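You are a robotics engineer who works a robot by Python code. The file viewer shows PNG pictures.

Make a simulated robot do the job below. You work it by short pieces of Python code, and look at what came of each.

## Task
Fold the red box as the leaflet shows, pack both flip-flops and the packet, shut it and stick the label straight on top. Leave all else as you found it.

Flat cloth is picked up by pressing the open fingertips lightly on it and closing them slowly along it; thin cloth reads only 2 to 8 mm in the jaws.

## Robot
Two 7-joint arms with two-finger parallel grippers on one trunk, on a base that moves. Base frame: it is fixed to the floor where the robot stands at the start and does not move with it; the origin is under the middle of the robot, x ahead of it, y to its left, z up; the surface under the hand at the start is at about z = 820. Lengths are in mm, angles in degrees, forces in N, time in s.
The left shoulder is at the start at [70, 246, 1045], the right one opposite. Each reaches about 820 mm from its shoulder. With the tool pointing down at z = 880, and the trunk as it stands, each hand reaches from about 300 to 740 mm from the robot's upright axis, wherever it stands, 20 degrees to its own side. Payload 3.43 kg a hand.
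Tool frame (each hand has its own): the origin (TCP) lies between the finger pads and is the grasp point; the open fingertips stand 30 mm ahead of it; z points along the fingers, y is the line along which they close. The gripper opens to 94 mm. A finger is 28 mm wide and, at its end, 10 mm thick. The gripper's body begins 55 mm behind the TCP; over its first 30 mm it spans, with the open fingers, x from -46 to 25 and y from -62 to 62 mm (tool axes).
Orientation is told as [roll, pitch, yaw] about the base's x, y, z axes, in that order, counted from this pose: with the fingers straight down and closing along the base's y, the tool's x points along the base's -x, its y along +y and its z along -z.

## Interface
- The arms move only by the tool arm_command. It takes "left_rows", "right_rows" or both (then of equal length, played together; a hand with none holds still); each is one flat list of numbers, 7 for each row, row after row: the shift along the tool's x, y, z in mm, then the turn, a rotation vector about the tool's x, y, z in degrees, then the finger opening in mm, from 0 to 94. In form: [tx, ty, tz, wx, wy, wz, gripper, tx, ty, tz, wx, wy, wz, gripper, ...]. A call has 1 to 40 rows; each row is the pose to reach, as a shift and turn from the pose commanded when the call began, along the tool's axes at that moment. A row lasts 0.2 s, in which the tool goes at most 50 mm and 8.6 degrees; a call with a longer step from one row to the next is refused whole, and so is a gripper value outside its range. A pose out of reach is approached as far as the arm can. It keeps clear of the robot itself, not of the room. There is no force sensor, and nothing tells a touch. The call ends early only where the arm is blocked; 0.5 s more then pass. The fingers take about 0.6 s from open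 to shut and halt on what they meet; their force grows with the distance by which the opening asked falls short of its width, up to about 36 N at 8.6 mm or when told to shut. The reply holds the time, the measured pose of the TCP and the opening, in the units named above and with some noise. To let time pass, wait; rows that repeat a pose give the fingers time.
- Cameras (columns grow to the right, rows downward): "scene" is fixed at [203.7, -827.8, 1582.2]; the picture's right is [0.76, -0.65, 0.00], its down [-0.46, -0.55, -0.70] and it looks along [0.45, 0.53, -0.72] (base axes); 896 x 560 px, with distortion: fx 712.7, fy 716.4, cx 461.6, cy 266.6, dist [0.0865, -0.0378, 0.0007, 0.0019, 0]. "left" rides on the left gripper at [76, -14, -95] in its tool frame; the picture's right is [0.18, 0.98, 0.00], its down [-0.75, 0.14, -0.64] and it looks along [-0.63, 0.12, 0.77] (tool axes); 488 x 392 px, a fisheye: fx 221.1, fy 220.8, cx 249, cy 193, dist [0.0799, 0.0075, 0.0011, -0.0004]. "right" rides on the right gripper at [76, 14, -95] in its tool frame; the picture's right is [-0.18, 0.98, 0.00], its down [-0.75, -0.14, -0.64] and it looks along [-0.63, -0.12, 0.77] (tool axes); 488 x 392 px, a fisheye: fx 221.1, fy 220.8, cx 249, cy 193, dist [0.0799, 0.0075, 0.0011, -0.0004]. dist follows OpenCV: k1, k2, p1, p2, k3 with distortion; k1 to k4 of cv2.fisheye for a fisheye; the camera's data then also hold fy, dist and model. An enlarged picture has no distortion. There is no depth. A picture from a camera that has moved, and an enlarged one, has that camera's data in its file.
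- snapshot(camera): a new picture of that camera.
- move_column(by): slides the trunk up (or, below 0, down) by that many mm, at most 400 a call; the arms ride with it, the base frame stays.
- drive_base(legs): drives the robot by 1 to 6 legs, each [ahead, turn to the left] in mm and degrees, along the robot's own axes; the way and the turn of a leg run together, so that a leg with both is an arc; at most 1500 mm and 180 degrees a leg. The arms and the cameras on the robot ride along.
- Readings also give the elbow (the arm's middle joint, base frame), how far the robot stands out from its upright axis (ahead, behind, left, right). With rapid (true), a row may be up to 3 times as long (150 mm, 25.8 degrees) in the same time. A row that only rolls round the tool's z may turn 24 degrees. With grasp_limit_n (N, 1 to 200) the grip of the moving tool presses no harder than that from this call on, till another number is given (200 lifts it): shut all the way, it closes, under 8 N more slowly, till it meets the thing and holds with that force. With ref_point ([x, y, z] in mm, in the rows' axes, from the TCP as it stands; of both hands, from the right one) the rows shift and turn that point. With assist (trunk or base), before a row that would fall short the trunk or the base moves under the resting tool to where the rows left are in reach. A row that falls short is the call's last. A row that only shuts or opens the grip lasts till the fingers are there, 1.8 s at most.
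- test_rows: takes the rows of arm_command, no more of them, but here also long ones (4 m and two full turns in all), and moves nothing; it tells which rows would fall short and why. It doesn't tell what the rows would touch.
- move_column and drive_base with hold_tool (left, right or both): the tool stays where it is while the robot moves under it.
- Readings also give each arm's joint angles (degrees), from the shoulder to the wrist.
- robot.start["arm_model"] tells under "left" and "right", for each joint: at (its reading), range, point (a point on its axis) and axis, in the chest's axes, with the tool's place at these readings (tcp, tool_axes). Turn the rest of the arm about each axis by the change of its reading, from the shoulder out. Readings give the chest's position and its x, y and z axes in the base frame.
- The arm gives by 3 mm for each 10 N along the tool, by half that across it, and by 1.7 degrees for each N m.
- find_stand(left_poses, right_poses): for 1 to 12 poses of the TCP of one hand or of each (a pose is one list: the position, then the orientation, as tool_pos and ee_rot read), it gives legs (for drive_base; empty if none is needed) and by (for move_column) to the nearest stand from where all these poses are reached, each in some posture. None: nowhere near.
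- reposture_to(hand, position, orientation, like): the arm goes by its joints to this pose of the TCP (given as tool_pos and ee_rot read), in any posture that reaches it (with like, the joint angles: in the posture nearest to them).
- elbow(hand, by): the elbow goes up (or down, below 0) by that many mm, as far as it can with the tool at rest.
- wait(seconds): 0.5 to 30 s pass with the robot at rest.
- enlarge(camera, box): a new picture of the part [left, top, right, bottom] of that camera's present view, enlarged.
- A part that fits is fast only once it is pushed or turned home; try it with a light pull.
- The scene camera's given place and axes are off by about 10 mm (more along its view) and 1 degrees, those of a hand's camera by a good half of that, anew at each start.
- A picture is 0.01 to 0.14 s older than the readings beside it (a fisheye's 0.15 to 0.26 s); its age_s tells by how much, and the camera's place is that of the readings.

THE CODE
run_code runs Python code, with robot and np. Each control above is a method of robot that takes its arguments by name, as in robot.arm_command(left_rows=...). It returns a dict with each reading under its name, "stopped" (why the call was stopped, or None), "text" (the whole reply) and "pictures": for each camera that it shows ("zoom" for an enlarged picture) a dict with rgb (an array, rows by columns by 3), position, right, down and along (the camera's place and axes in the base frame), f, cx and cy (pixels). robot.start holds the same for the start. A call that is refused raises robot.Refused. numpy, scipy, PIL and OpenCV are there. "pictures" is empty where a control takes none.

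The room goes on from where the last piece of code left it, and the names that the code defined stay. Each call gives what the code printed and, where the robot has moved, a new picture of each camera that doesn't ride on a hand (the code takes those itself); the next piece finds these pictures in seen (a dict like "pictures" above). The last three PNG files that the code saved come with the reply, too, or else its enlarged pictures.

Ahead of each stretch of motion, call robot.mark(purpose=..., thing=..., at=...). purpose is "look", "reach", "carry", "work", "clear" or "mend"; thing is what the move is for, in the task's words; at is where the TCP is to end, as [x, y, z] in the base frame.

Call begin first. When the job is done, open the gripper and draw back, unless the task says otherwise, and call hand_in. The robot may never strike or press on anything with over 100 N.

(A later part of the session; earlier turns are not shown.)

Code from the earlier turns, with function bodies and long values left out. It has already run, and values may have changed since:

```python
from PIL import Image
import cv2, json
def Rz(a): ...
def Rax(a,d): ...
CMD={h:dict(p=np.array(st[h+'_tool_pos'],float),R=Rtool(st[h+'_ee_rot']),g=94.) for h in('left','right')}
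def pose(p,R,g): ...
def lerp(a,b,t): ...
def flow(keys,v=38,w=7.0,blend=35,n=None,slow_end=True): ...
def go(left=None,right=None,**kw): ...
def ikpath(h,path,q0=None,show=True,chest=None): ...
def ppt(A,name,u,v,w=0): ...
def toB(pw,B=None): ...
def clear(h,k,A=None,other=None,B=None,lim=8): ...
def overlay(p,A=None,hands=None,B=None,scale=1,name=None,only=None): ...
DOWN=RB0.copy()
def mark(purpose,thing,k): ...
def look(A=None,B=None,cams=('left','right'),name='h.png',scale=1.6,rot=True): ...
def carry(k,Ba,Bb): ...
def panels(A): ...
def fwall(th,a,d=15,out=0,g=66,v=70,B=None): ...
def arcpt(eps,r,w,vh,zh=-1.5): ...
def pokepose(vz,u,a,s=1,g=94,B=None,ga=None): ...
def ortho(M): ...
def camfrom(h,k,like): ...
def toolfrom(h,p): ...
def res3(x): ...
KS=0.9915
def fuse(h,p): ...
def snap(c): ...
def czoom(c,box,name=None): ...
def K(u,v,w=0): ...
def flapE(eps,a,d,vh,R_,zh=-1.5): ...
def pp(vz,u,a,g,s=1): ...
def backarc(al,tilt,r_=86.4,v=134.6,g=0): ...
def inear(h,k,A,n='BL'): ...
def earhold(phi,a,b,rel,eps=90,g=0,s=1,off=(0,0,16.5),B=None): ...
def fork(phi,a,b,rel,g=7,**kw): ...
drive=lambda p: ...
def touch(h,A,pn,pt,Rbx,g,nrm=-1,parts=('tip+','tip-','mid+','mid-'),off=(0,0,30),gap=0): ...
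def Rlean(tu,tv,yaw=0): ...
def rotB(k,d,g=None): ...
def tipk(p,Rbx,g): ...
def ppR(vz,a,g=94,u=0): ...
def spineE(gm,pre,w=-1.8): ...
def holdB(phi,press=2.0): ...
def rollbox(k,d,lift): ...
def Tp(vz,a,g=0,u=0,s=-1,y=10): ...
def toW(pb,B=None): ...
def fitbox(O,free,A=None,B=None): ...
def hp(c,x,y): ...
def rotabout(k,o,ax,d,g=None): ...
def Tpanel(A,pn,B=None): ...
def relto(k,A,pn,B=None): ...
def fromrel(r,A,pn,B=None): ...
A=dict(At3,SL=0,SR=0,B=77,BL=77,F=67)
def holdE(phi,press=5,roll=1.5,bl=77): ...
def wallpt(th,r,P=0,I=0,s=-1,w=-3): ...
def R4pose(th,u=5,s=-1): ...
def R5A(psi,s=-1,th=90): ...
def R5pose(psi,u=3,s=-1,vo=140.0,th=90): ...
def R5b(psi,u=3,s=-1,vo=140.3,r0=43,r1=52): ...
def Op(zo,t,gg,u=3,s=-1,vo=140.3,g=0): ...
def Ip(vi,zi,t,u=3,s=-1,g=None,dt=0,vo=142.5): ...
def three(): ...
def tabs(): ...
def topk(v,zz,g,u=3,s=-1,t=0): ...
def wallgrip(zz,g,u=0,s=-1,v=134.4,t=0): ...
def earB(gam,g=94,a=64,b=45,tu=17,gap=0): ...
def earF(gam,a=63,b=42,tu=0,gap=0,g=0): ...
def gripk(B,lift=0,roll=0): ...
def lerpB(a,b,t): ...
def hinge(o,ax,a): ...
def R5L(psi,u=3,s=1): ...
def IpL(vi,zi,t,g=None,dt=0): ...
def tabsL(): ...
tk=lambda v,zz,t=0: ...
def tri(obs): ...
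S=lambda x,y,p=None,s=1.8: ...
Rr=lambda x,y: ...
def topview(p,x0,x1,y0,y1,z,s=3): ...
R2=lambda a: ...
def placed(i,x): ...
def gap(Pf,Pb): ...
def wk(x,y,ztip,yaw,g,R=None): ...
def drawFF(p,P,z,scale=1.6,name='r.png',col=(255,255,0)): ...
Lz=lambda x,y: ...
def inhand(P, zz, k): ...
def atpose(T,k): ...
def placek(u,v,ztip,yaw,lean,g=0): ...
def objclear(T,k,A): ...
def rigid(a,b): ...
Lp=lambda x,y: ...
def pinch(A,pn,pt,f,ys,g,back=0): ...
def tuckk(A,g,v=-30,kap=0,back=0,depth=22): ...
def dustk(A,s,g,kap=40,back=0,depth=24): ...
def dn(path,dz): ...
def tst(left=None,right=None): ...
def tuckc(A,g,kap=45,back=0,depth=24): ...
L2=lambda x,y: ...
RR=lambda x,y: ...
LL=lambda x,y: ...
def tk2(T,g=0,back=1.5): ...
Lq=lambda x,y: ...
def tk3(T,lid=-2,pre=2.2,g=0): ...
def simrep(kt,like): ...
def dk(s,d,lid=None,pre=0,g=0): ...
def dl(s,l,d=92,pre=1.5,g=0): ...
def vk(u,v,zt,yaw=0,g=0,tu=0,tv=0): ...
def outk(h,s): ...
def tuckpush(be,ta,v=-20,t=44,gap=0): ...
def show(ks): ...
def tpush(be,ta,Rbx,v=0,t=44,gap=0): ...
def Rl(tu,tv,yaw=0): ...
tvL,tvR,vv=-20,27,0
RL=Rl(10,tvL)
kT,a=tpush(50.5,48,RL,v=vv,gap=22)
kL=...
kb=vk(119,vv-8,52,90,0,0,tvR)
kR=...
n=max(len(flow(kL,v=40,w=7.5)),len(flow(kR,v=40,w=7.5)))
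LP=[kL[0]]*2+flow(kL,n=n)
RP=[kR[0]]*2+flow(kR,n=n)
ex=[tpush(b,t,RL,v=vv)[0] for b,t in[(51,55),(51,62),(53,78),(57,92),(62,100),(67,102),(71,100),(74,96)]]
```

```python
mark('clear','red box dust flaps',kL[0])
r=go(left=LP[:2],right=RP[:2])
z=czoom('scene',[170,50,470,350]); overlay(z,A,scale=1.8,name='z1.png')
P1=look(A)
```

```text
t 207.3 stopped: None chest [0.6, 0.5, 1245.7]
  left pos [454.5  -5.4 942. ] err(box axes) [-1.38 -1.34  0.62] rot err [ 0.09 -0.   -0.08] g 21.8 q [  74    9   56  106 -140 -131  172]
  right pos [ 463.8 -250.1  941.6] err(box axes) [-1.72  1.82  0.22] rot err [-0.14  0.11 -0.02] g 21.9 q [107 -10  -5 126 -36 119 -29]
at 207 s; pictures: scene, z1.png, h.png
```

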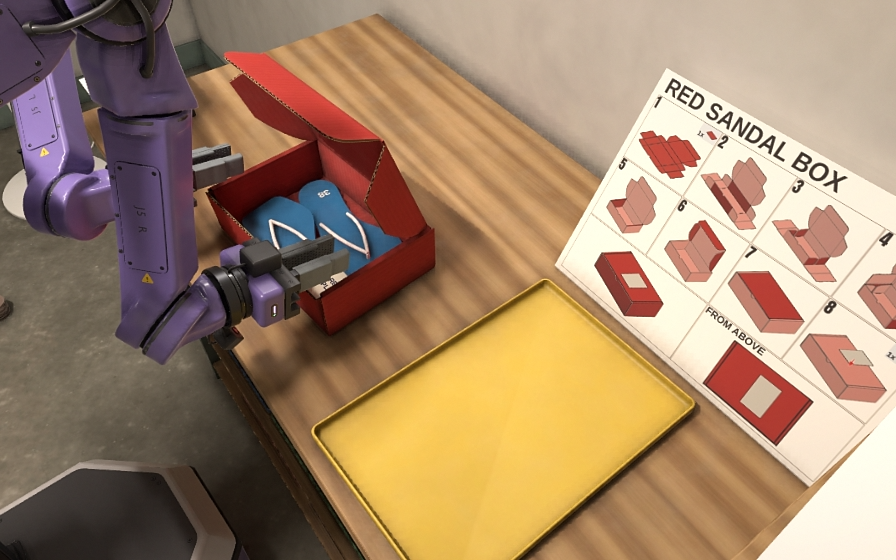

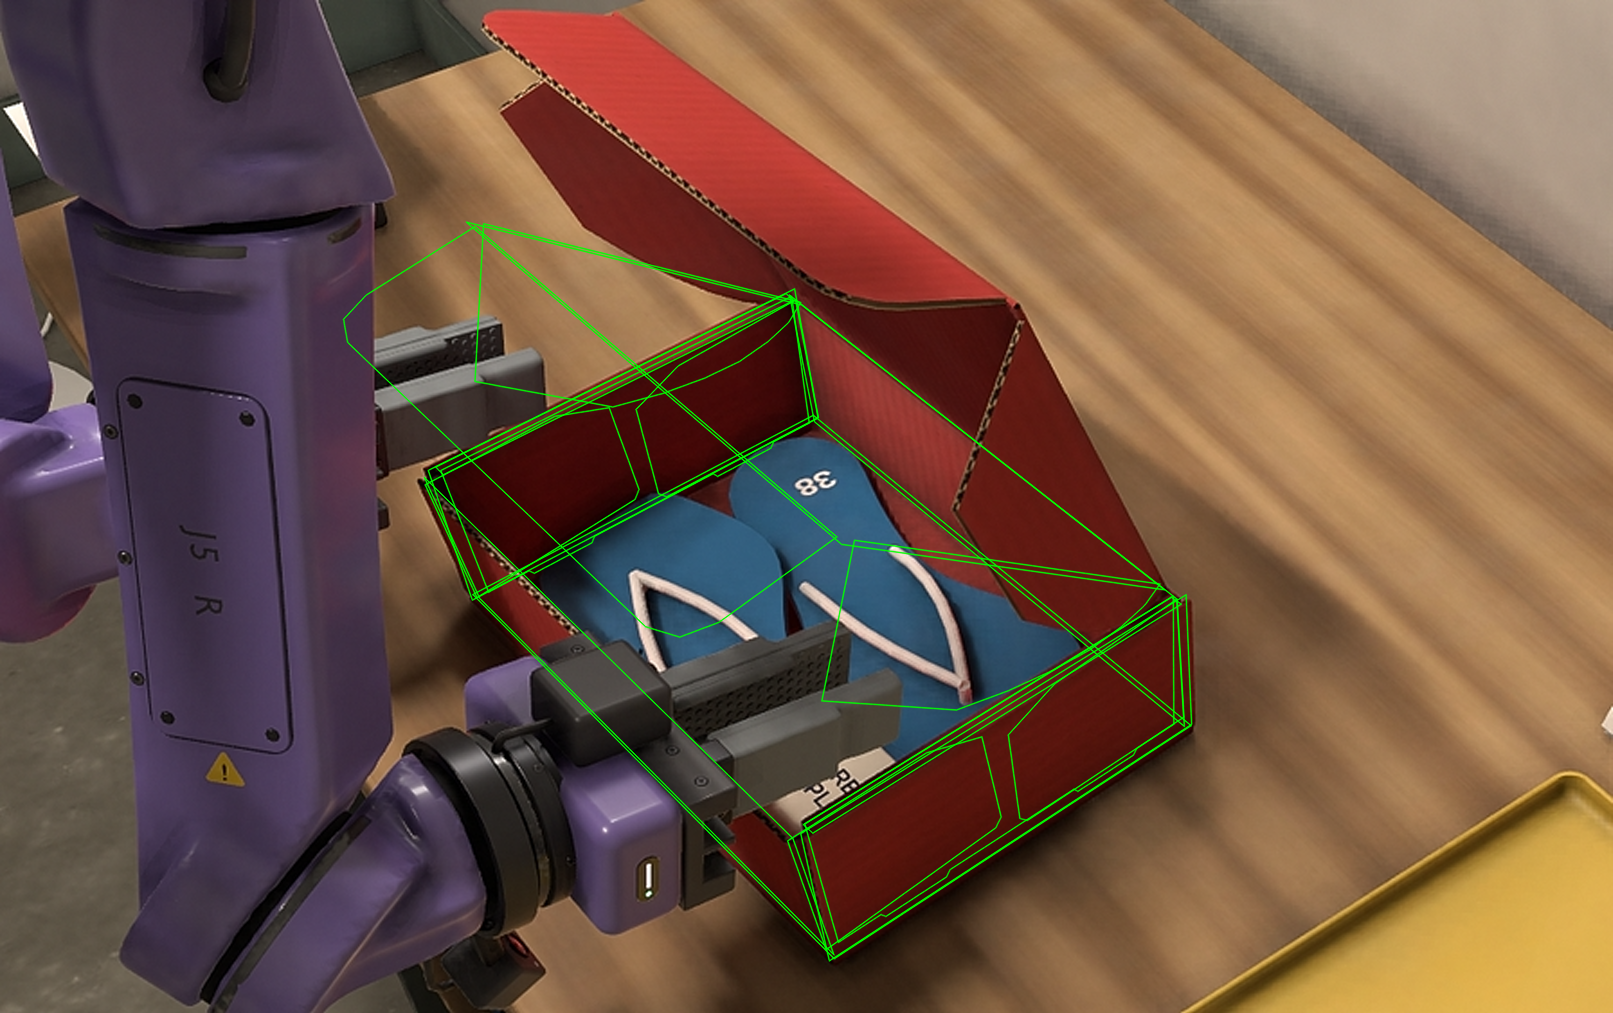

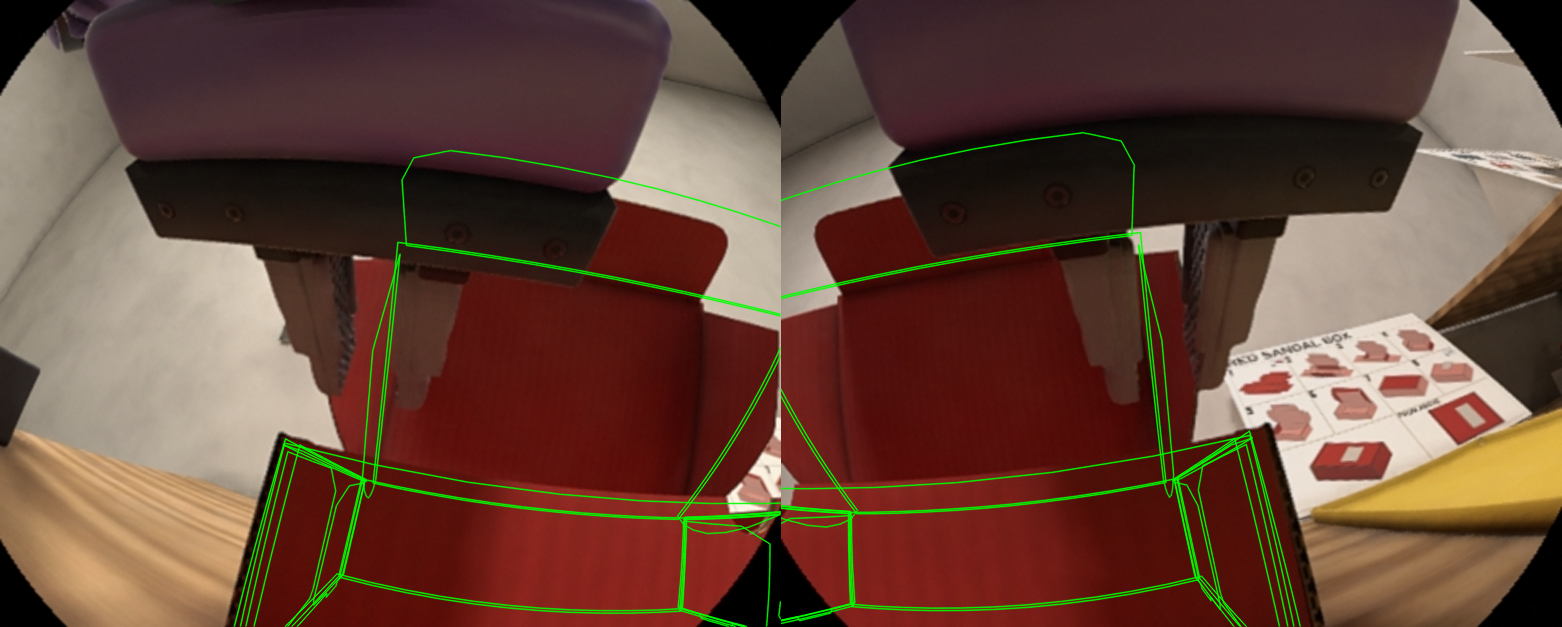

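```python
z=czoom('scene',[170,30,470,330]); Image.fromarray(cv2.resize(z['rgb'],None,fx=1.8,fy=1.8,interpolation=cv2.INTER_CUBIC)).save('z1.png')
z2=czoom('scene',[350,170,470,290]); Image.fromarray(z2['rgb']).save('z2.png')
P1=look(None)
for n in('DL','DR','T','lid'): print(n,np.round(panels(A)[n][1],1).tolist())
```

```text
DL [[168.6, 126.4], [170.5, 136.8], [177.5, 147.7], [188.4, 159.6], [203.3, 170.5], [222.1, 181.4], [244.9, 191.9], [315.3, 191.9], [338.1, 126.4]]
DR [[168.6, -126.4], [170.5, -136.8], [177.5, -147.7], [188.4, -159.6], [203.3, -170.5], [222.1, -181.4], [244.9, -191.9], [315.3, -191.9], [338.1, -126.4]]
T [[344.5, -122.0], [344.5, 122.0], [394.6, 122.0], [407.5, 117.0], [413.0, 104.1], [413.0, -104.1], [407.5, -117.0], [394.6, -122.0]]
lid [[166.1, -126.4], [166.1, 126.4], [344.5, 126.4], [344.5, -126.4]]
at 207 s; pictures: z1.png, z2.png, h.png
```

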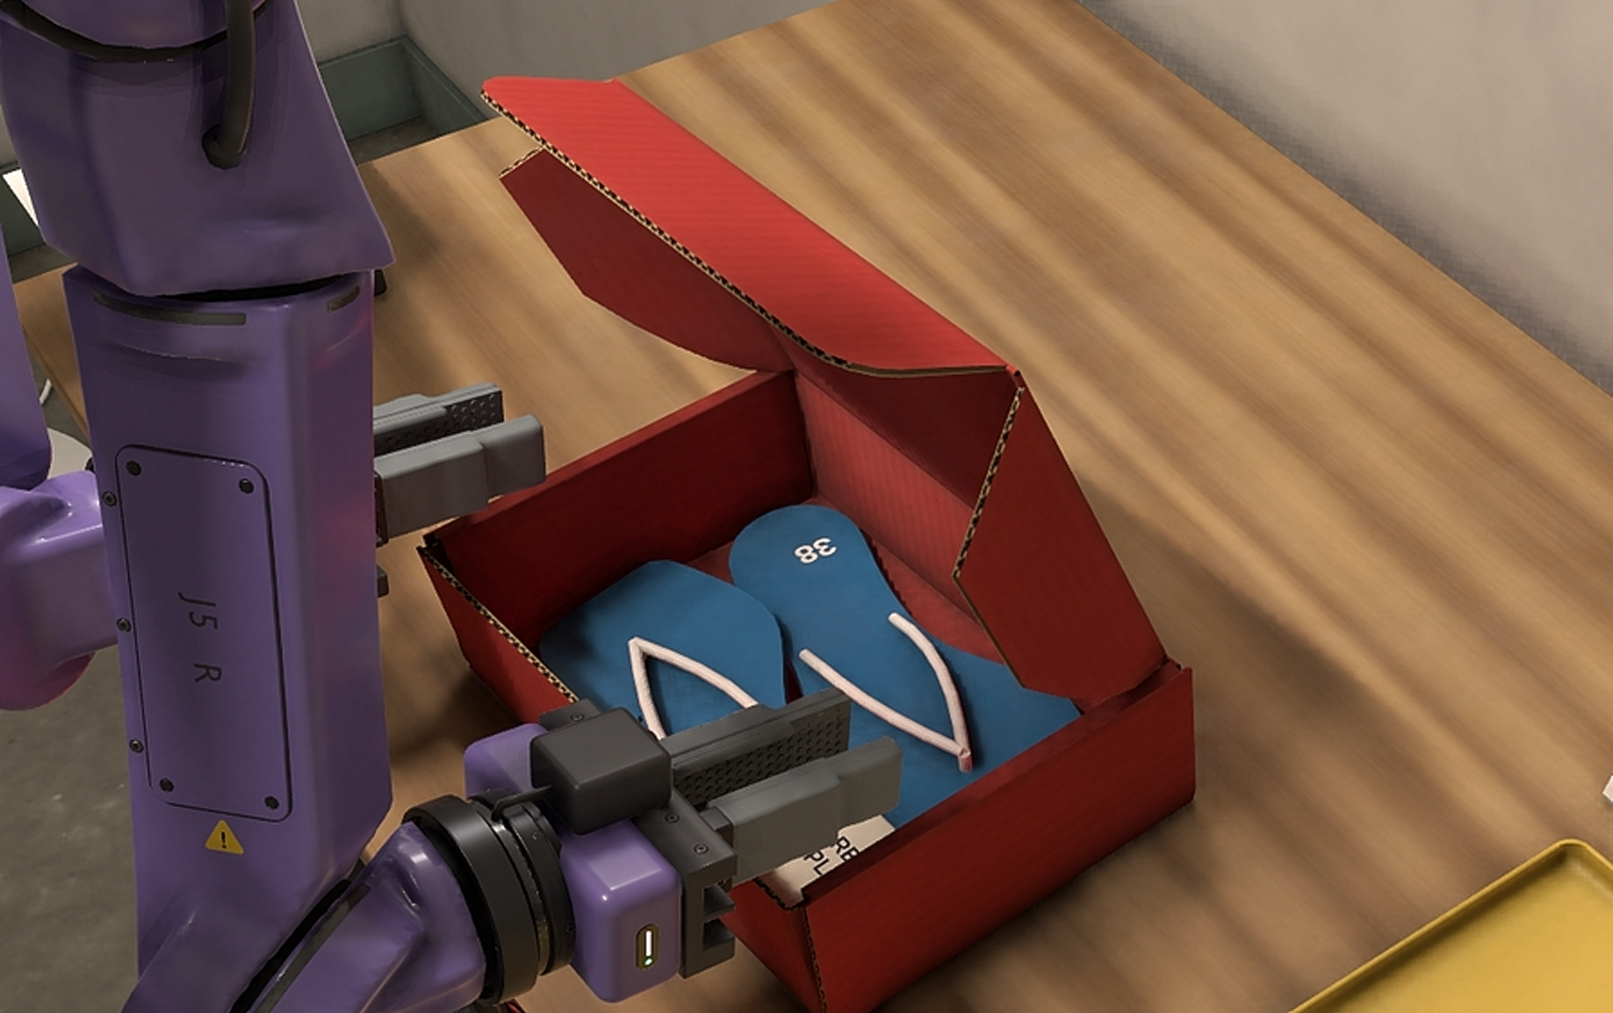

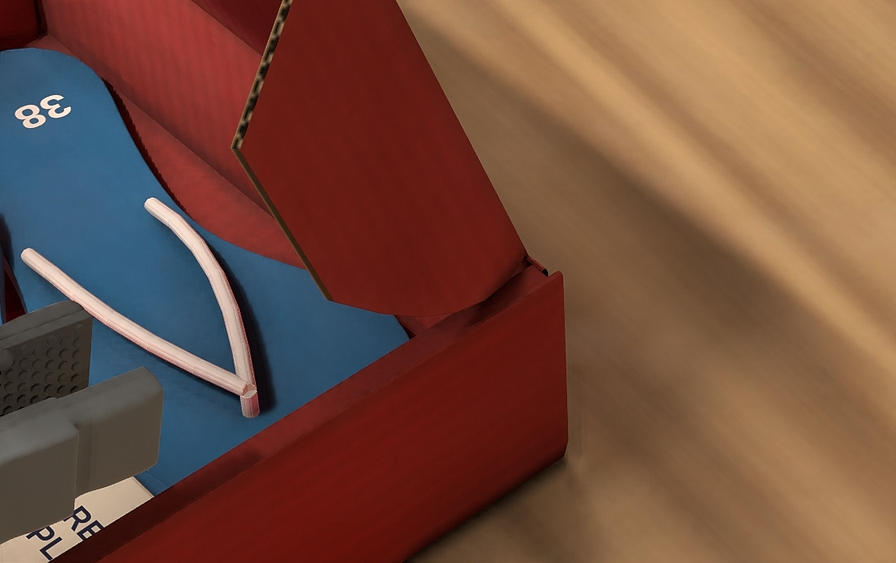

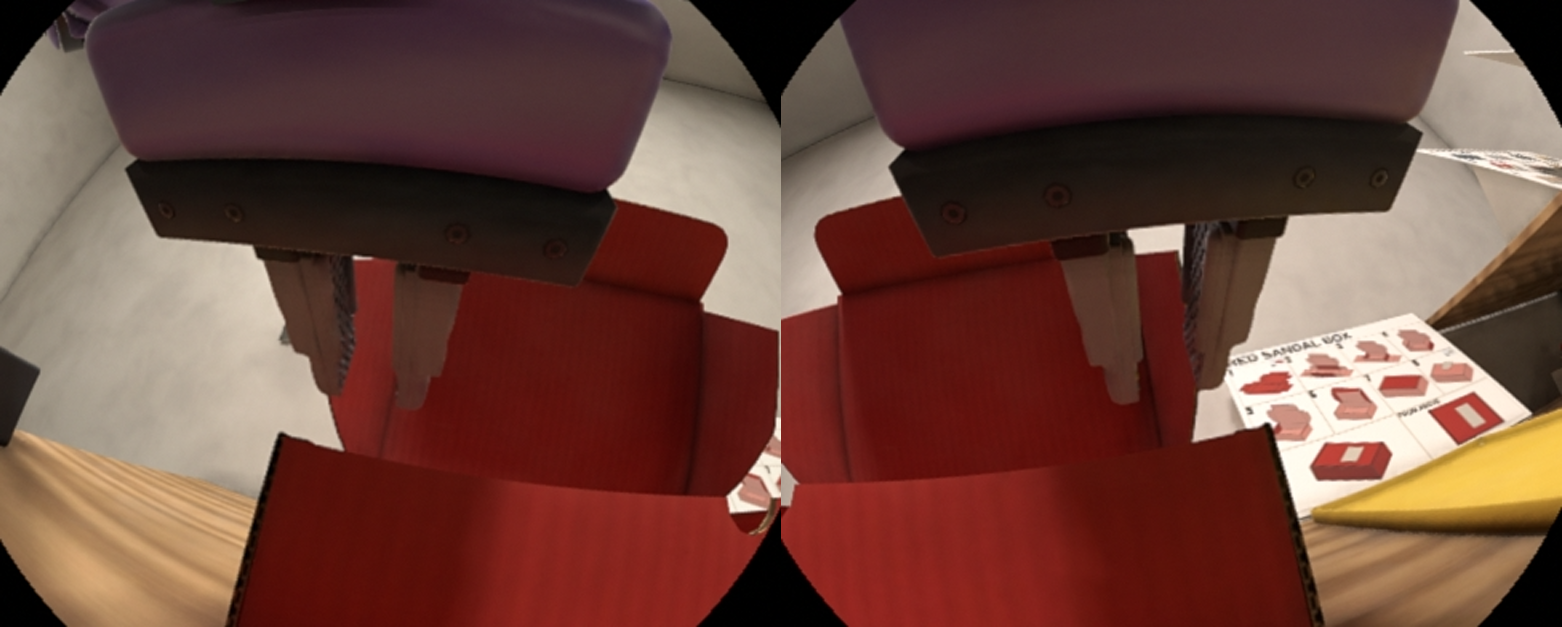

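```python
O=[(z,1.8,(1018,372),'lid',(344.5,-126.4,-1.5)),(z,1.8,(956,576),'DR',(315.3,-191.9,-1.5)),(z,1.8,(1024,686),'DR',(244.9,-191.9,-1.5)),
(z,1.8,(502,174),'DL',(315.3,191.9,-1.5)),(z,1.8,(583,294),'DL',(244.9,191.9,-1.5)),(z,1.8,(618,80),'lid',(344.5,126.4,-1.5)),(z,1.8,(847,362),'T',(413,-104.1,-1.5)),(z,1.8,(484,94),'T',(413,104.1,-1.5))]
A2,B2=fitbox(O,['lid','B','DL','DR','T'],A=dict(A,lid=20,DL=65,DR=65))
overlay(z,A2,scale=1.8,name='z1.png'); P1=look(A2)
```

```text
{'lid': 18.3, 'B': 90.4, 'DL': 54.4, 'DR': 70.6, 'T': 48.3} res [1.19 1.44 1.66 1.08 1.58 0.96 9.73 2.  ]
at 207 s; pictures: z1.png, h.png
```

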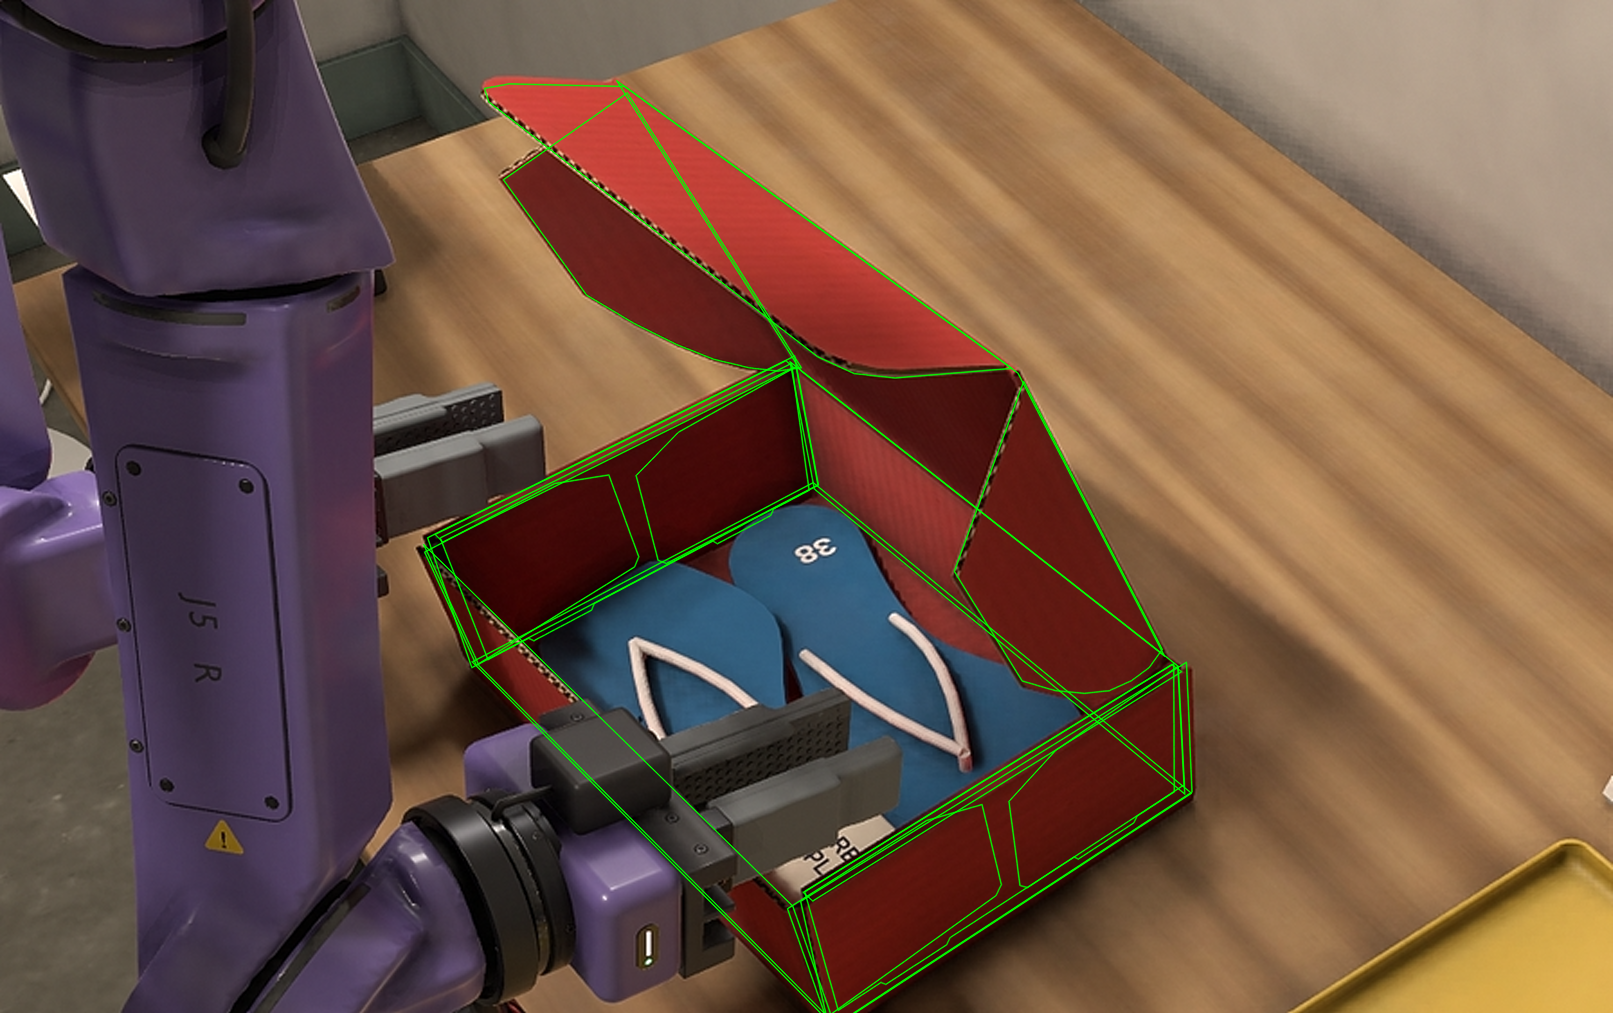

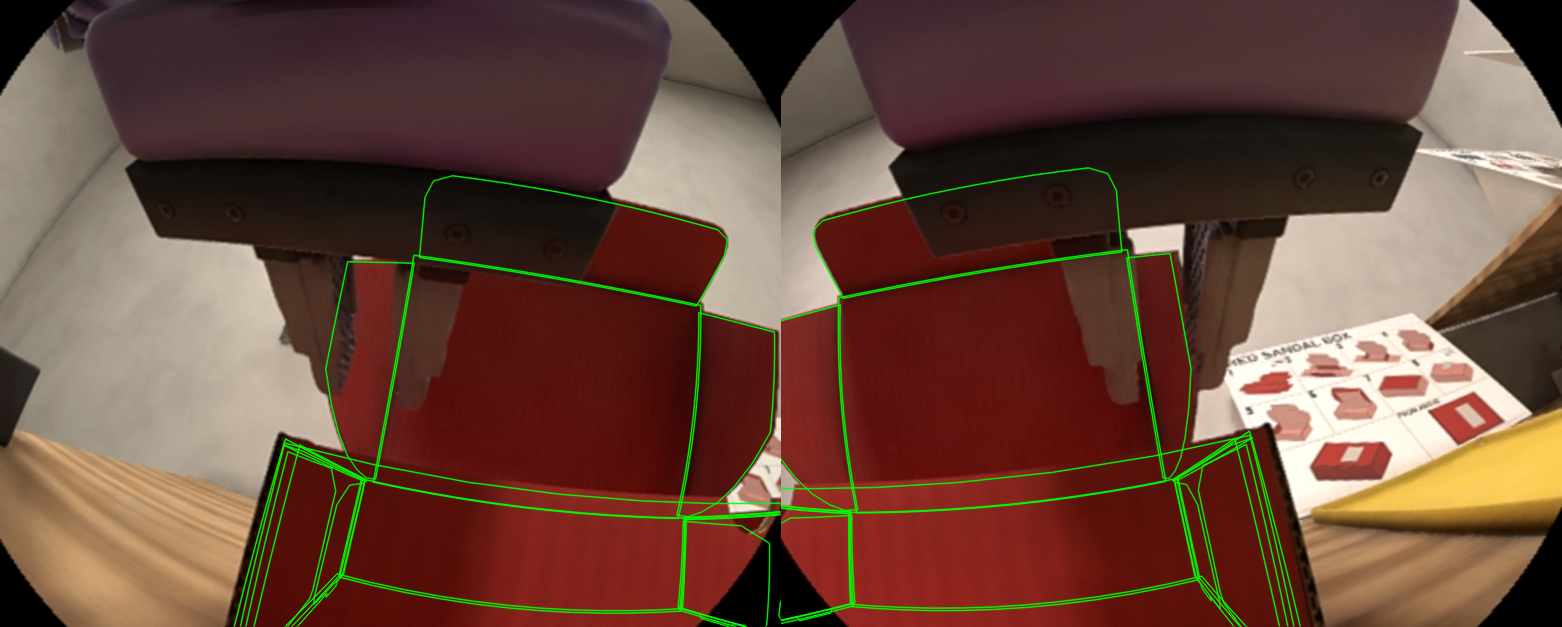

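```python
A=dict(A2)
def regr(h,s):
    k1=dustk(A,s,36,back=38); k2=dustk(A,s,30)
    k0=CMD[h]; km=lerp(k0,k1,0.5); km=pose(km['p']+[-10,s*4,0],km['R'],34)
    return [k0,km,k1,k2]
kL=regr('left',1); kR=regr('right',-1); show(kL); show(kR)
n=max(len(flow(kL,v=32,w=7,blend=20)),len(flow(kR,v=32,w=7,blend=20)))
LP=flow(kL,n=n,blend=20); RP=flow(kR,n=n,blend=20)
for i,(l,r) in enumerate(zip(LP,RP)): print(i,clear('left',l,A,lim=16)[:3],clear('right',r,A,lim=16)[:3])
# fold + lower
def st(f,b): return dict(A,DL=A['DL']+(92-A['DL'])*f,DR=A['DR']+(92-A['DR'])*f,lid=b+90-A['B'])
b0=A['lid']+A['B']-90
SEQ=[(0.15,b0-0.5),(0.35,b0-1),(0.55,b0-1),(0.75,b0-0.5),(0.92,b0+1),(1,b0+4),(1,b0+9),(1,b0+15),(1,b0+21),(1,b0+26),(1,b0+30),(1,51.3)]
L2=[dustk(st(*q),1,0) for q in SEQ]; R2=[dustk(st(*q),-1,0) for q in SEQ]
print(tst(LP+L2,RP+R2))
ikpath('left',LP+L2,show=2); ikpath('right',RP+R2,show=1);
print(L2[-1]['p'],R2[-1]['p'])
for q,l,r in zip(SEQ,L2,R2): print(q,[c for c in clear('left',l,st(*q),lim=12) if c[2]!='DL'][:3],[c for c in clear('right',r,st(*q),lim=12) if c[2]!='DR'][:3])
```

```text
[456.  -4. 941.] [ -8. -78.  11.] 22.0
[463.  29. 993.] [ 17. -67. -29.] 34.0
[ 489.   54. 1045.] [ 18. -54. -47.] 36.0
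[ 518.   41. 1024.] [ 18. -54. -47.] 30.0
[ 466. -252.  941.] [  8. -78.  -7.] 22.0
[ 468. -272.  991.] [ -9. -68.  18.] 34.0
[ 491. -285. 1041.] [-11. -57.  30.] 36.0
[ 521. -275. 1021.] [-11. -57.  30.] 30.0
0 [] []
1 [] []
2 [] []
3 [] []
4 [(10.6, 'tip+', 'DL')] [(14.7, 'tip-', 'DR')]
5 [(13.8, 'tip+', 'DL')] []
6 [(15.4, 'tip+', 'DL'), (15.4, 'tip-', 'DL')] [(14.8, 'tip+', 'DR'), (15.0, 'tip-', 'DR')]
7 [(13.5, 'mid-', 'DL'), (13.5, 'tip-', 'DL'), (13.7, 'mid+', 'DL')] [(13.5, 'mid+', 'DR'), (13.5, 'tip+', 'DR'), (13.7, 'mid-', 'DR')]
every row is in reach
0 [  79   11   54  111 -140 -127  169] 0.0 0.0
1 [  86   13   52  117 -140 -119  164] 0.0 0.0
2 [  94   16   49  122 -142 -109  157] 0.2 0.0
3 [ 103   19   46  127 -144  -95  149] 0.0 0.0
4 [ 112   22   43  130 -147  -80  140] 0.0 0.0
5 [ 120   25   40  131 -148  -66  131] 0.0 0.0
6 [ 124   25   39  127 -149  -55  124] 0.0 0.0
7 [ 120   22   39  123 -150  -53  124] 0.0 0.0
8 [ 119   21   42  122 -145  -60  128] 0.0 0.0
9 [ 117   18   45  121 -137  -68  134] 0.0 0.0
10 [ 114   14   48  119 -129  -77  141] 0.0 0.0
11 [ 112   11   50  117 -122  -85  149] 0.0 0.0
12 [ 109    7   52  114 -117  -93  157] 0.0 0.0
13 [ 107    4   52  113 -115 -100  164] 0.0 0.0
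14 [ 105    1   49  113 -117 -107  172] 0.0 0.0
15 [  89    7   55  111 -126 -123  172] 0.0 0.0
16 [  79    9   57  108 -136 -131  172] 0.1 0.0
17 [  72   10   58  105 -145 -135  172] 0.0 0.0
18 [  67   10   58  101 -151 -136  172] 0.0 0.0
19 [  64   10   58   99 -156 -137  172] 0.0 0.0
19 [ 96 -23 -13 118 -30 136 -27] 0.0 0.0
[458.78  -4.07 938.49] [ 468.18 -251.91  938.49]
(0.15, np.float64(18.134531736556454)) [] []
(0.35, np.float64(17.634531736556454)) [] []
(0.55, np.float64(17.634531736556454)) [] []
(0.75, np.float64(18.134531736556454)) [] []
(0.92, np.float64(19.634531736556454)) [] []
(1, np.float64(22.634531736556454)) [] []
(1, np.float64(27.634531736556454)) [] []
(1, np.float64(33.634531736556454)) [] []
(1, np.float64(39.634531736556454)) [] []
(1, np.float64(44.634531736556454)) [] []
(1, np.float64(48.634531736556454)) [] []
(1, 51.3) [] [(11.4, 'cam', 'table')]
at 207 s; pictures: scene
```

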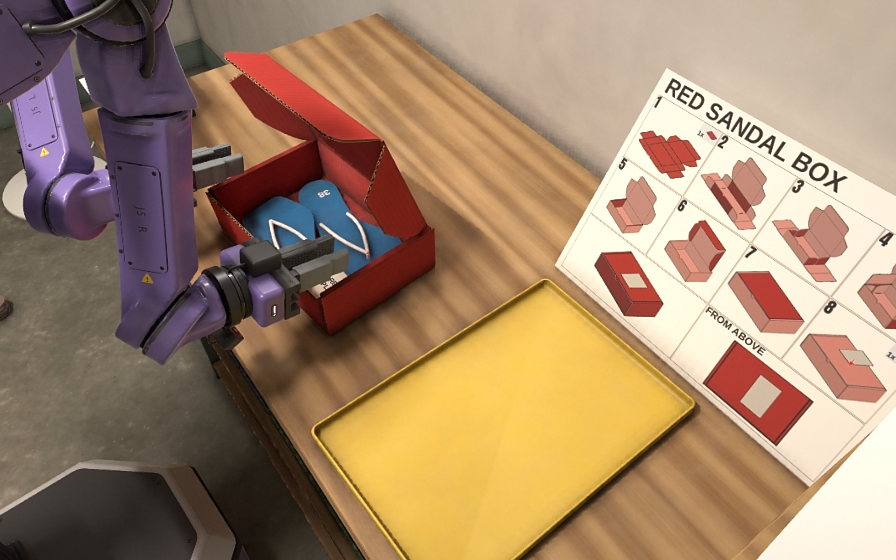

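```python
mark('mend','red box dust flaps',LP[-1])
r=go(left=LP,right=RP)
z=czoom('scene',[170,30,470,330]); overlay(z,A,scale=1.8,name='z1.png')
P1=look(A)
```

```text
t 209.9 stopped: None chest [0.0, -1.3, 1245.1]
  left pos [ 519.4   39.3 1023.1] err(box axes) [ 1.4  -1.73 -1.03] rot err [0.19 0.1  0.12] g 29.8 q [ 120   22   40  122 -150  -53  124]
  right pos [ 521.5 -274.9 1021.5] err(box axes) [0.16 0.41 0.26] rot err [-0.13 -0.02  0.1 ] g 30.1 q [136  -6 -16 128 -53  66  -3]
at 210 s; pictures: scene, z1.png, h.png
```

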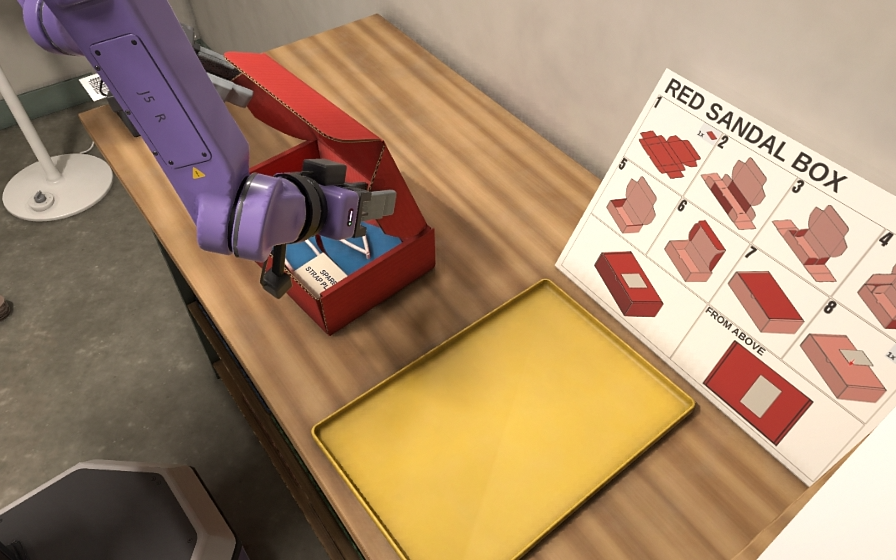

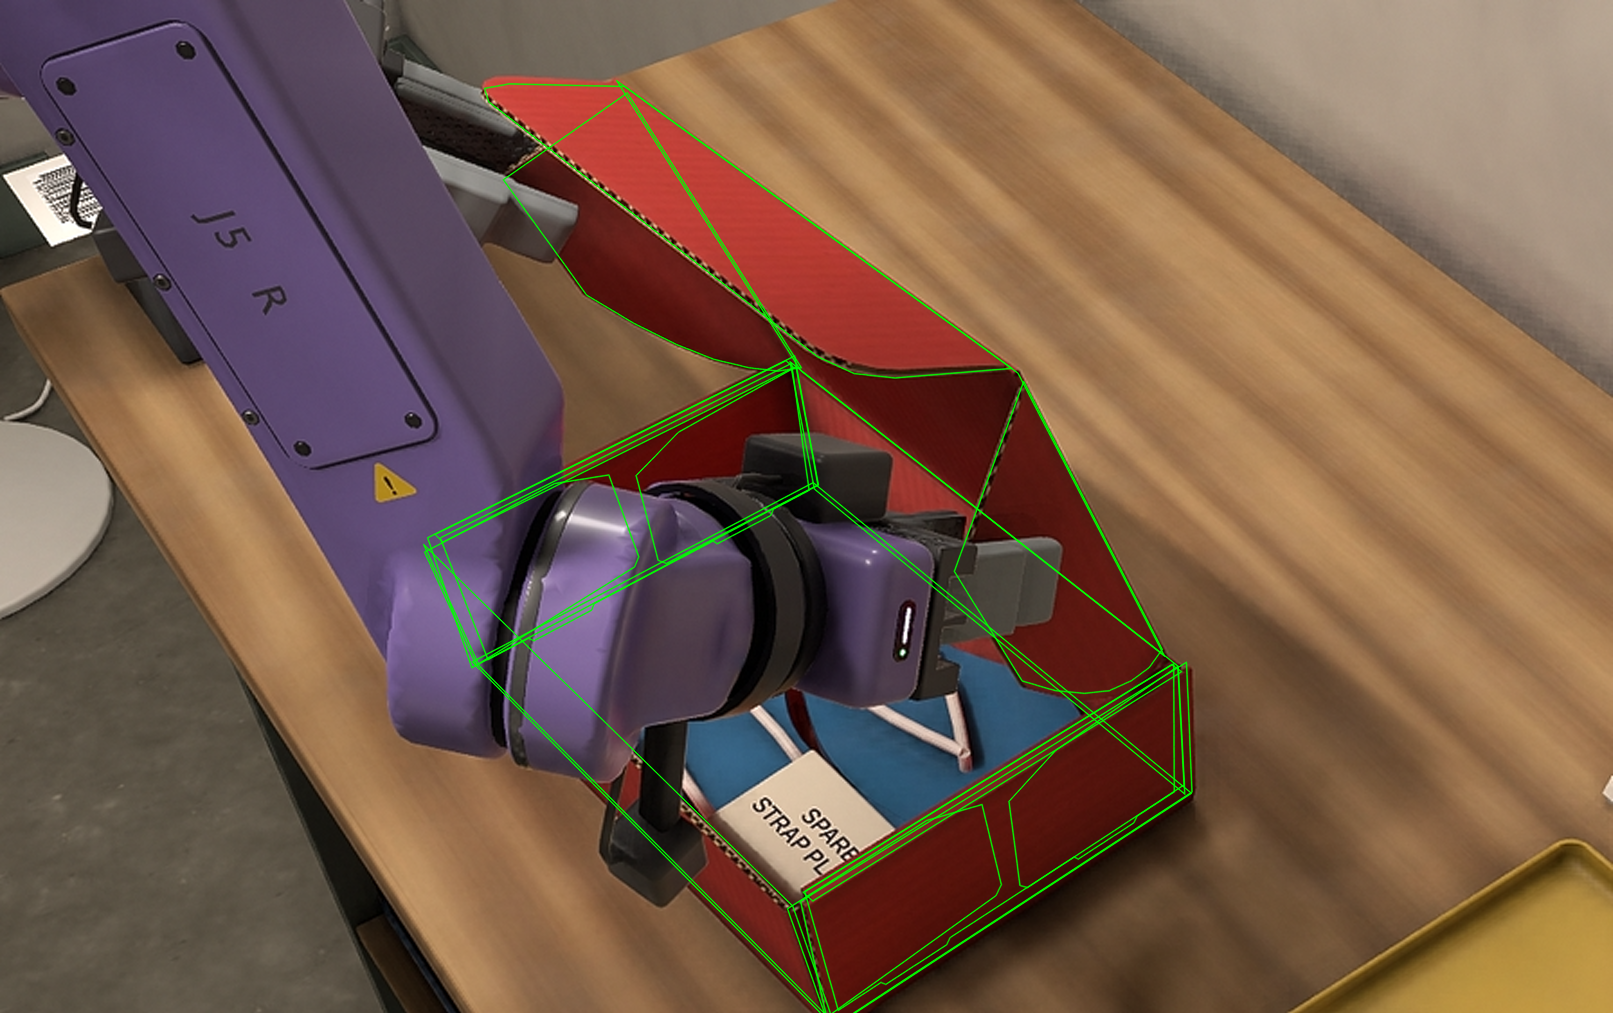

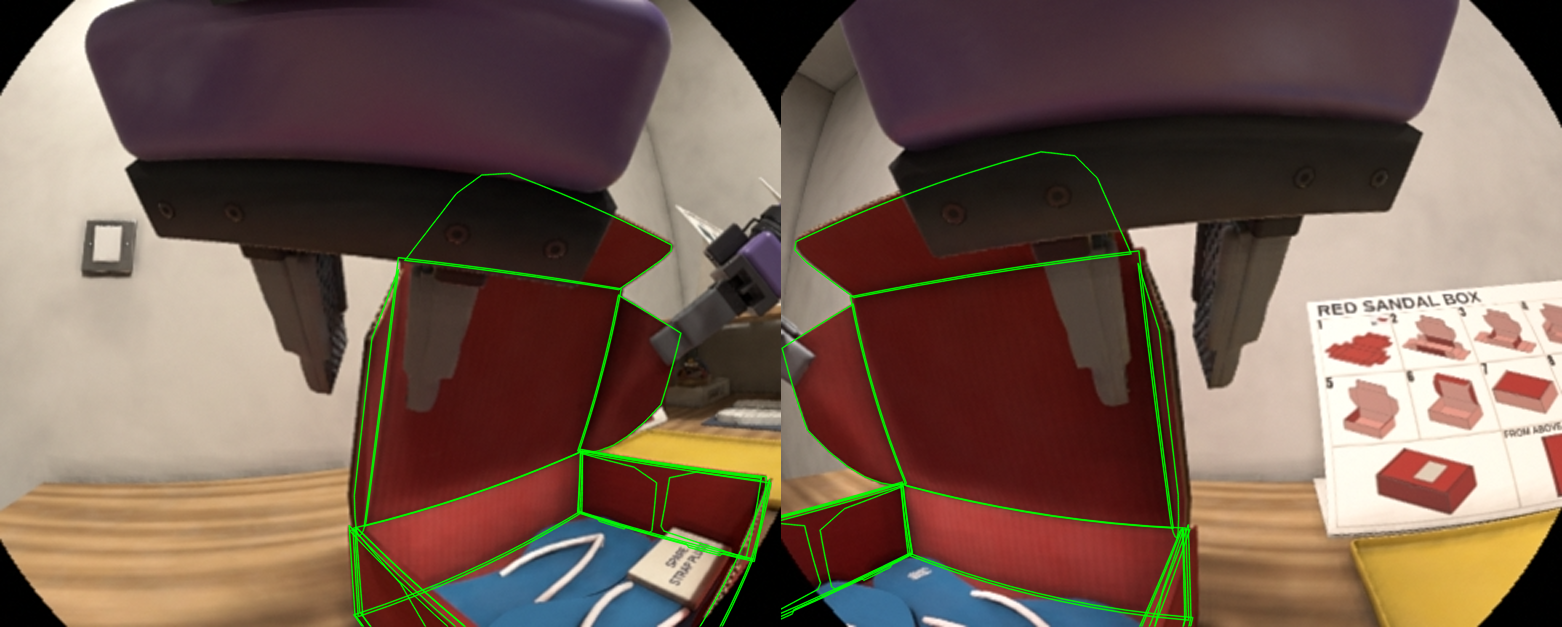

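```python
SEQ=[(0.15,b0-0.5),(0.35,b0-1),(0.55,b0-1),(0.75,b0-0.5),(0.92,b0+1),(1,b0+4),(1,b0+9),(1,b0+15),(1,b0+21),(1,b0+26),(1,48)]
L2=[dustk(st(*q),1,0) for q in SEQ]; R2=[dustk(st(*q),-1,0) for q in SEQ]
gl=pose(CMD['left']['p'],CMD['left']['R'],0); gr=pose(CMD['right']['p'],CMD['right']['R'],0)
mark('work','red box dust flaps and lid',L2[-1])
r=go(left=[gl]*3+L2,right=[gr]*3+R2)
A=st(1,48)
z=czoom('scene',[170,50,470,350]); overlay(z,A,scale=1.8,name='z1.png')
P1=look(A)
```

```text
t 213.6 stopped: None chest [-0.1, -0.7, 1245.8]
  left pos [463.5  -5.6 949.2] err(box axes) [ 1.97 -1.71  1.37] rot err [-0.1  -0.09  0.22] g 2.0 q [  68    9   58  102 -149 -137  172]
  right pos [ 469.4 -253.2  949.3] err(box axes) [-1.52 -1.33  1.47] rot err [-0.01 -0.26 -0.36] g 2.1 q [102 -12  -7 122 -40 135 -36]
at 214 s; pictures: scene, z1.png, h.png
```

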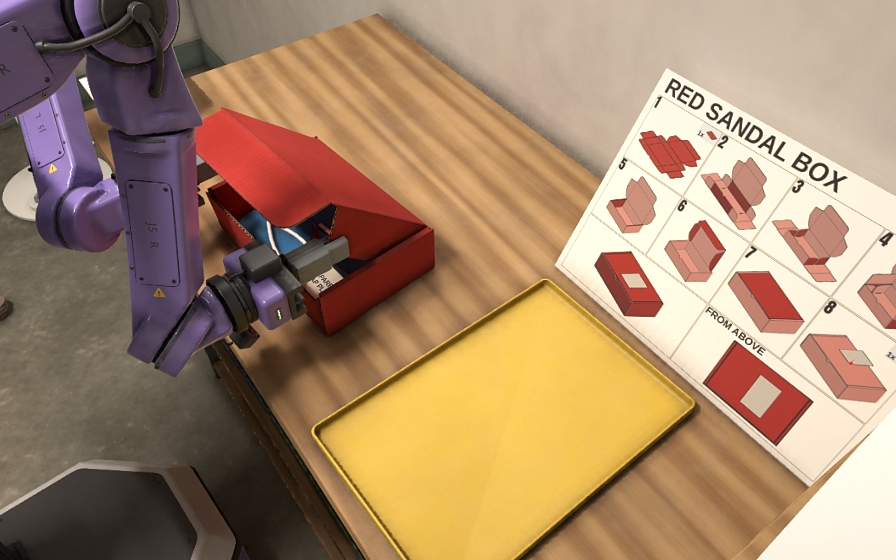

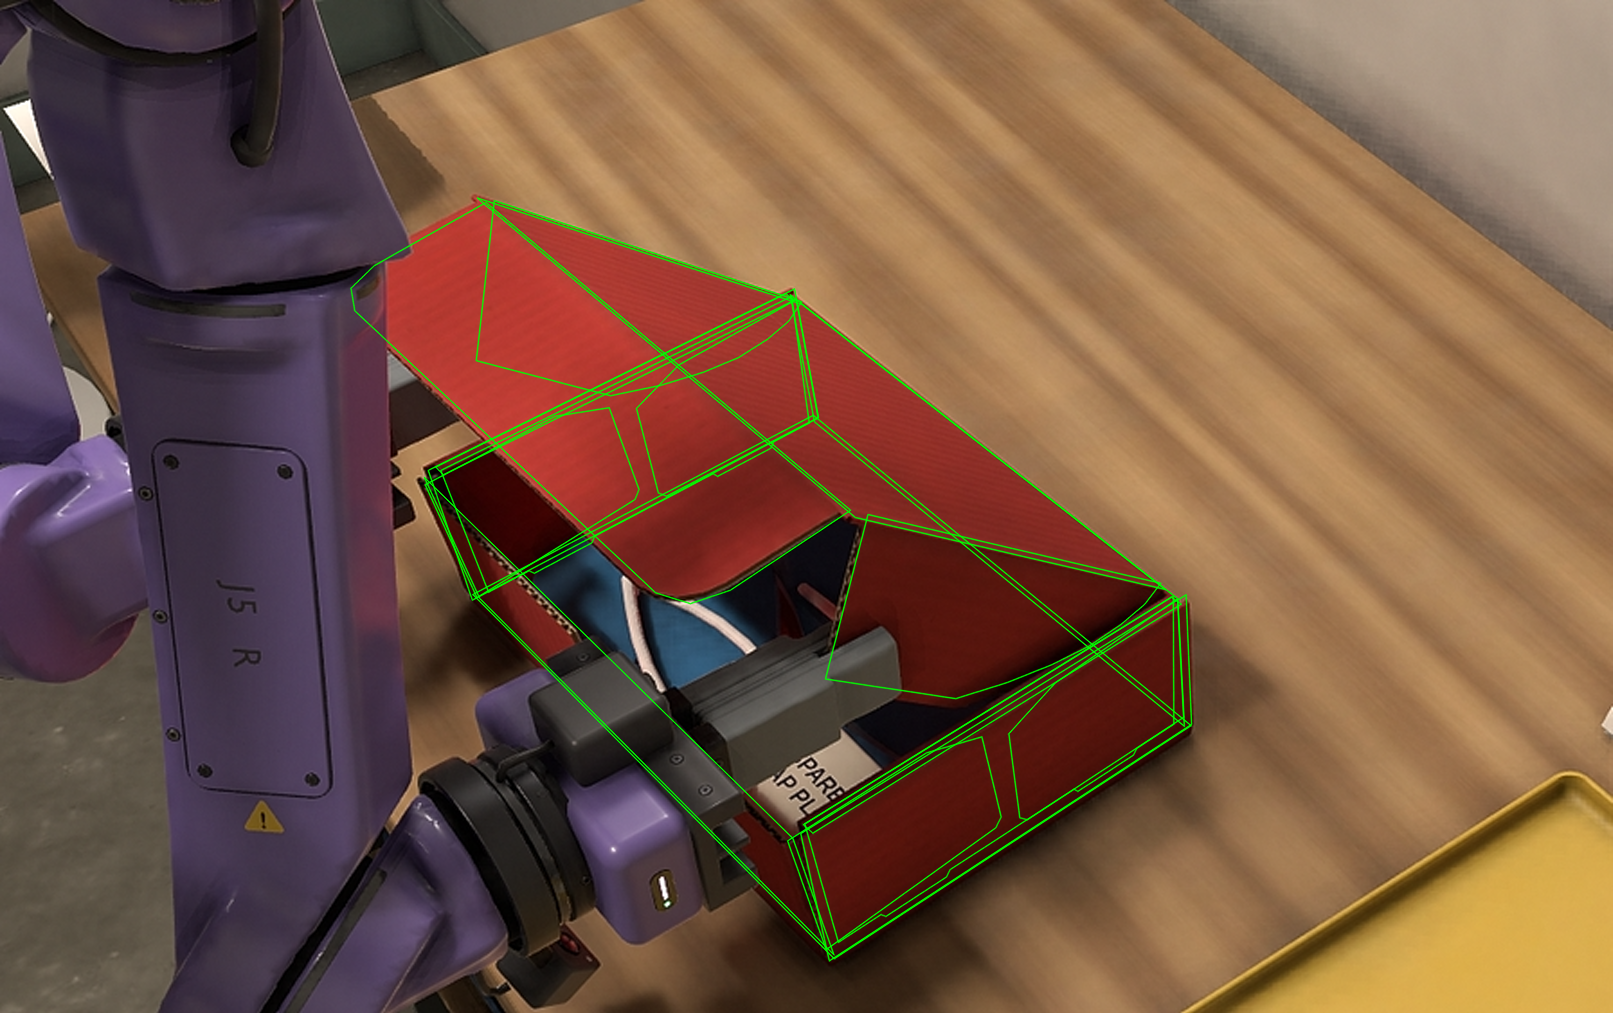

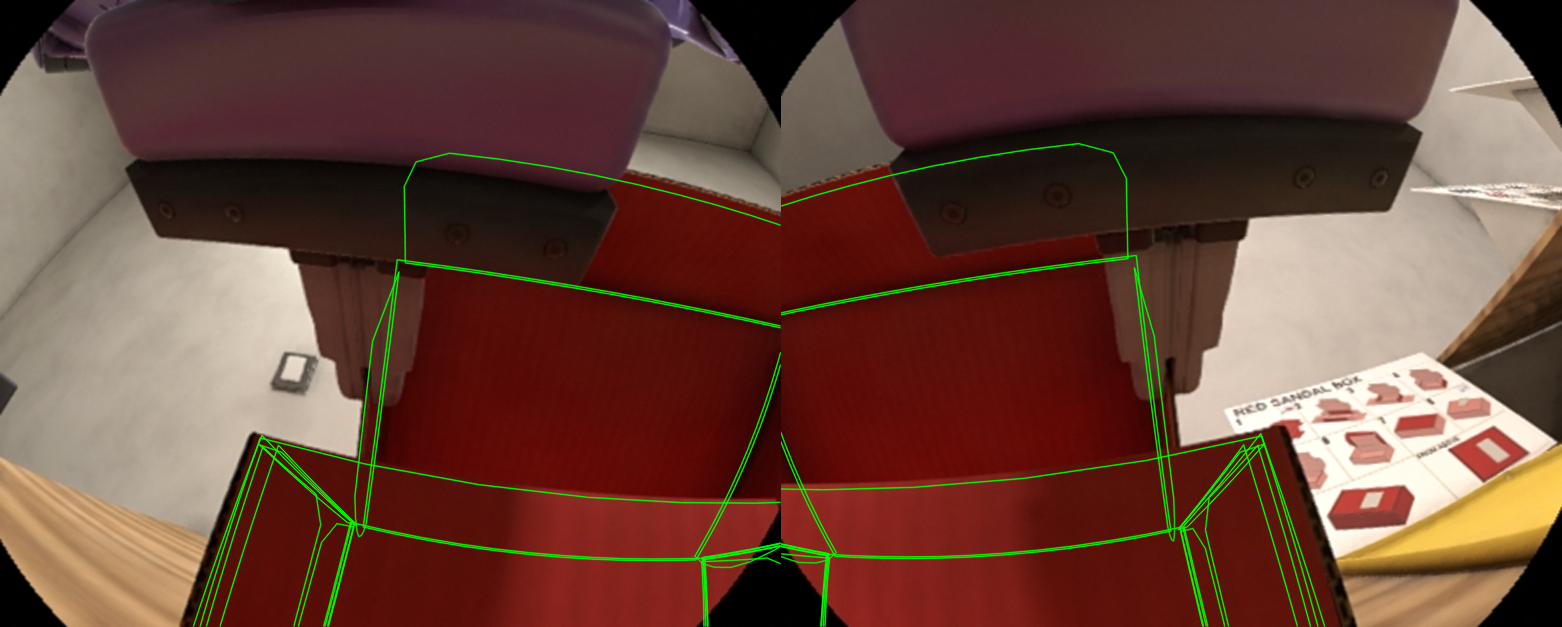

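```python
RL=Rl(10,-20)
kT0,_=tpush(47.5,46,RL,v=0,gap=14); kT,aT=tpush(48,56,RL,v=0)
kL=[*outk('left',1),pose(np.array([428.,54,992]),vk(0,0,0,0,10,60,0)['R'],10),vk(-100,150,240,0,0,25,-12),pose(kT0['p']+[-2,30,14],kT0['R'],0),kT0,kT]
LP=[kL[0]]*2+flow(kL,v=40,w=7.5)
print(len(LP),tst(LP))
for i,l in enumerate(LP):
    c1=clear('left',l,A,other=CMD['right'],lim=16)
    if c1: print(i,c1[:3])
ikpath('left',LP);
kb=vk(112,-8,52,90,0,0,27)
kR=[*outk('right',-1),pose(np.array([450.,-322,984]),vk(0,0,0,0,10,60,0)['R'],10),vk(10,-215,165,35,0,22,15),vk(118,-130,135,82,0,0,27*0.8),vk(125,-32,92,90,0,0,27),kb]
RP=[kR[0]]*2+flow(kR,v=40,w=7.5)
for i,l in enumerate(RP):
    c1=clear('right',l,aT,other=kT,lim=16)
    if c1: print('R',i,c1[:3])
print(ppt(A,'lid',166.1,0,-3),ppt(A,'B',166.1,0,-3))
```

```text
18 every row is in reach
0 [(9.5, 'tip-', 'DL'), (9.6, 'mid-', 'DL'), (9.7, 'mid+', 'DL')]
1 [(9.5, 'tip-', 'DL'), (9.6, 'mid-', 'DL'), (9.7, 'mid+', 'DL')]
2 [(6.8, 'tip-', 'DL'), (12.3, 'tip+', 'DL')]
3 [(5.2, 'tip-', 'DL')]
4 [(9.4, 'tip-', 'DL')]
16 [(14.4, 'tip+', 'T')]
17 [(-4.2, 'tip+', 'T'), (-1.8, 'tip-', 'T'), (15.5, 'mid+', 'T')]
17 [ 83  12  92  98 -82 -84 112] 0.0 0.0
R 0 [(9.5, 'tip+', 'DR'), (9.6, 'mid+', 'DR'), (9.7, 'mid-', 'DR')]
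R 1 [(9.5, 'tip+', 'DR'), (9.6, 'mid+', 'DR'), (9.7, 'mid-', 'DR')]
R 2 [(6.9, 'tip+', 'DR'), (12.2, 'tip-', 'DR')]
R 3 [(3.6, 'tip+', 'DR')]
R 4 [(7.5, 'tip+', 'DR')]
R 24 [(14.1, 'mid+', 'B'), (14.1, 'mid+', 'lid'), (15.4, 'tip+', 'B')]
R 25 [(4.4, 'mid+', 'B'), (4.4, 'mid+', 'lid'), (9.5, 'rail', 'lid')]
[91.76  0.   74.51] [92.27  0.   73.4 ]
at 214 s; pictures: scene
```

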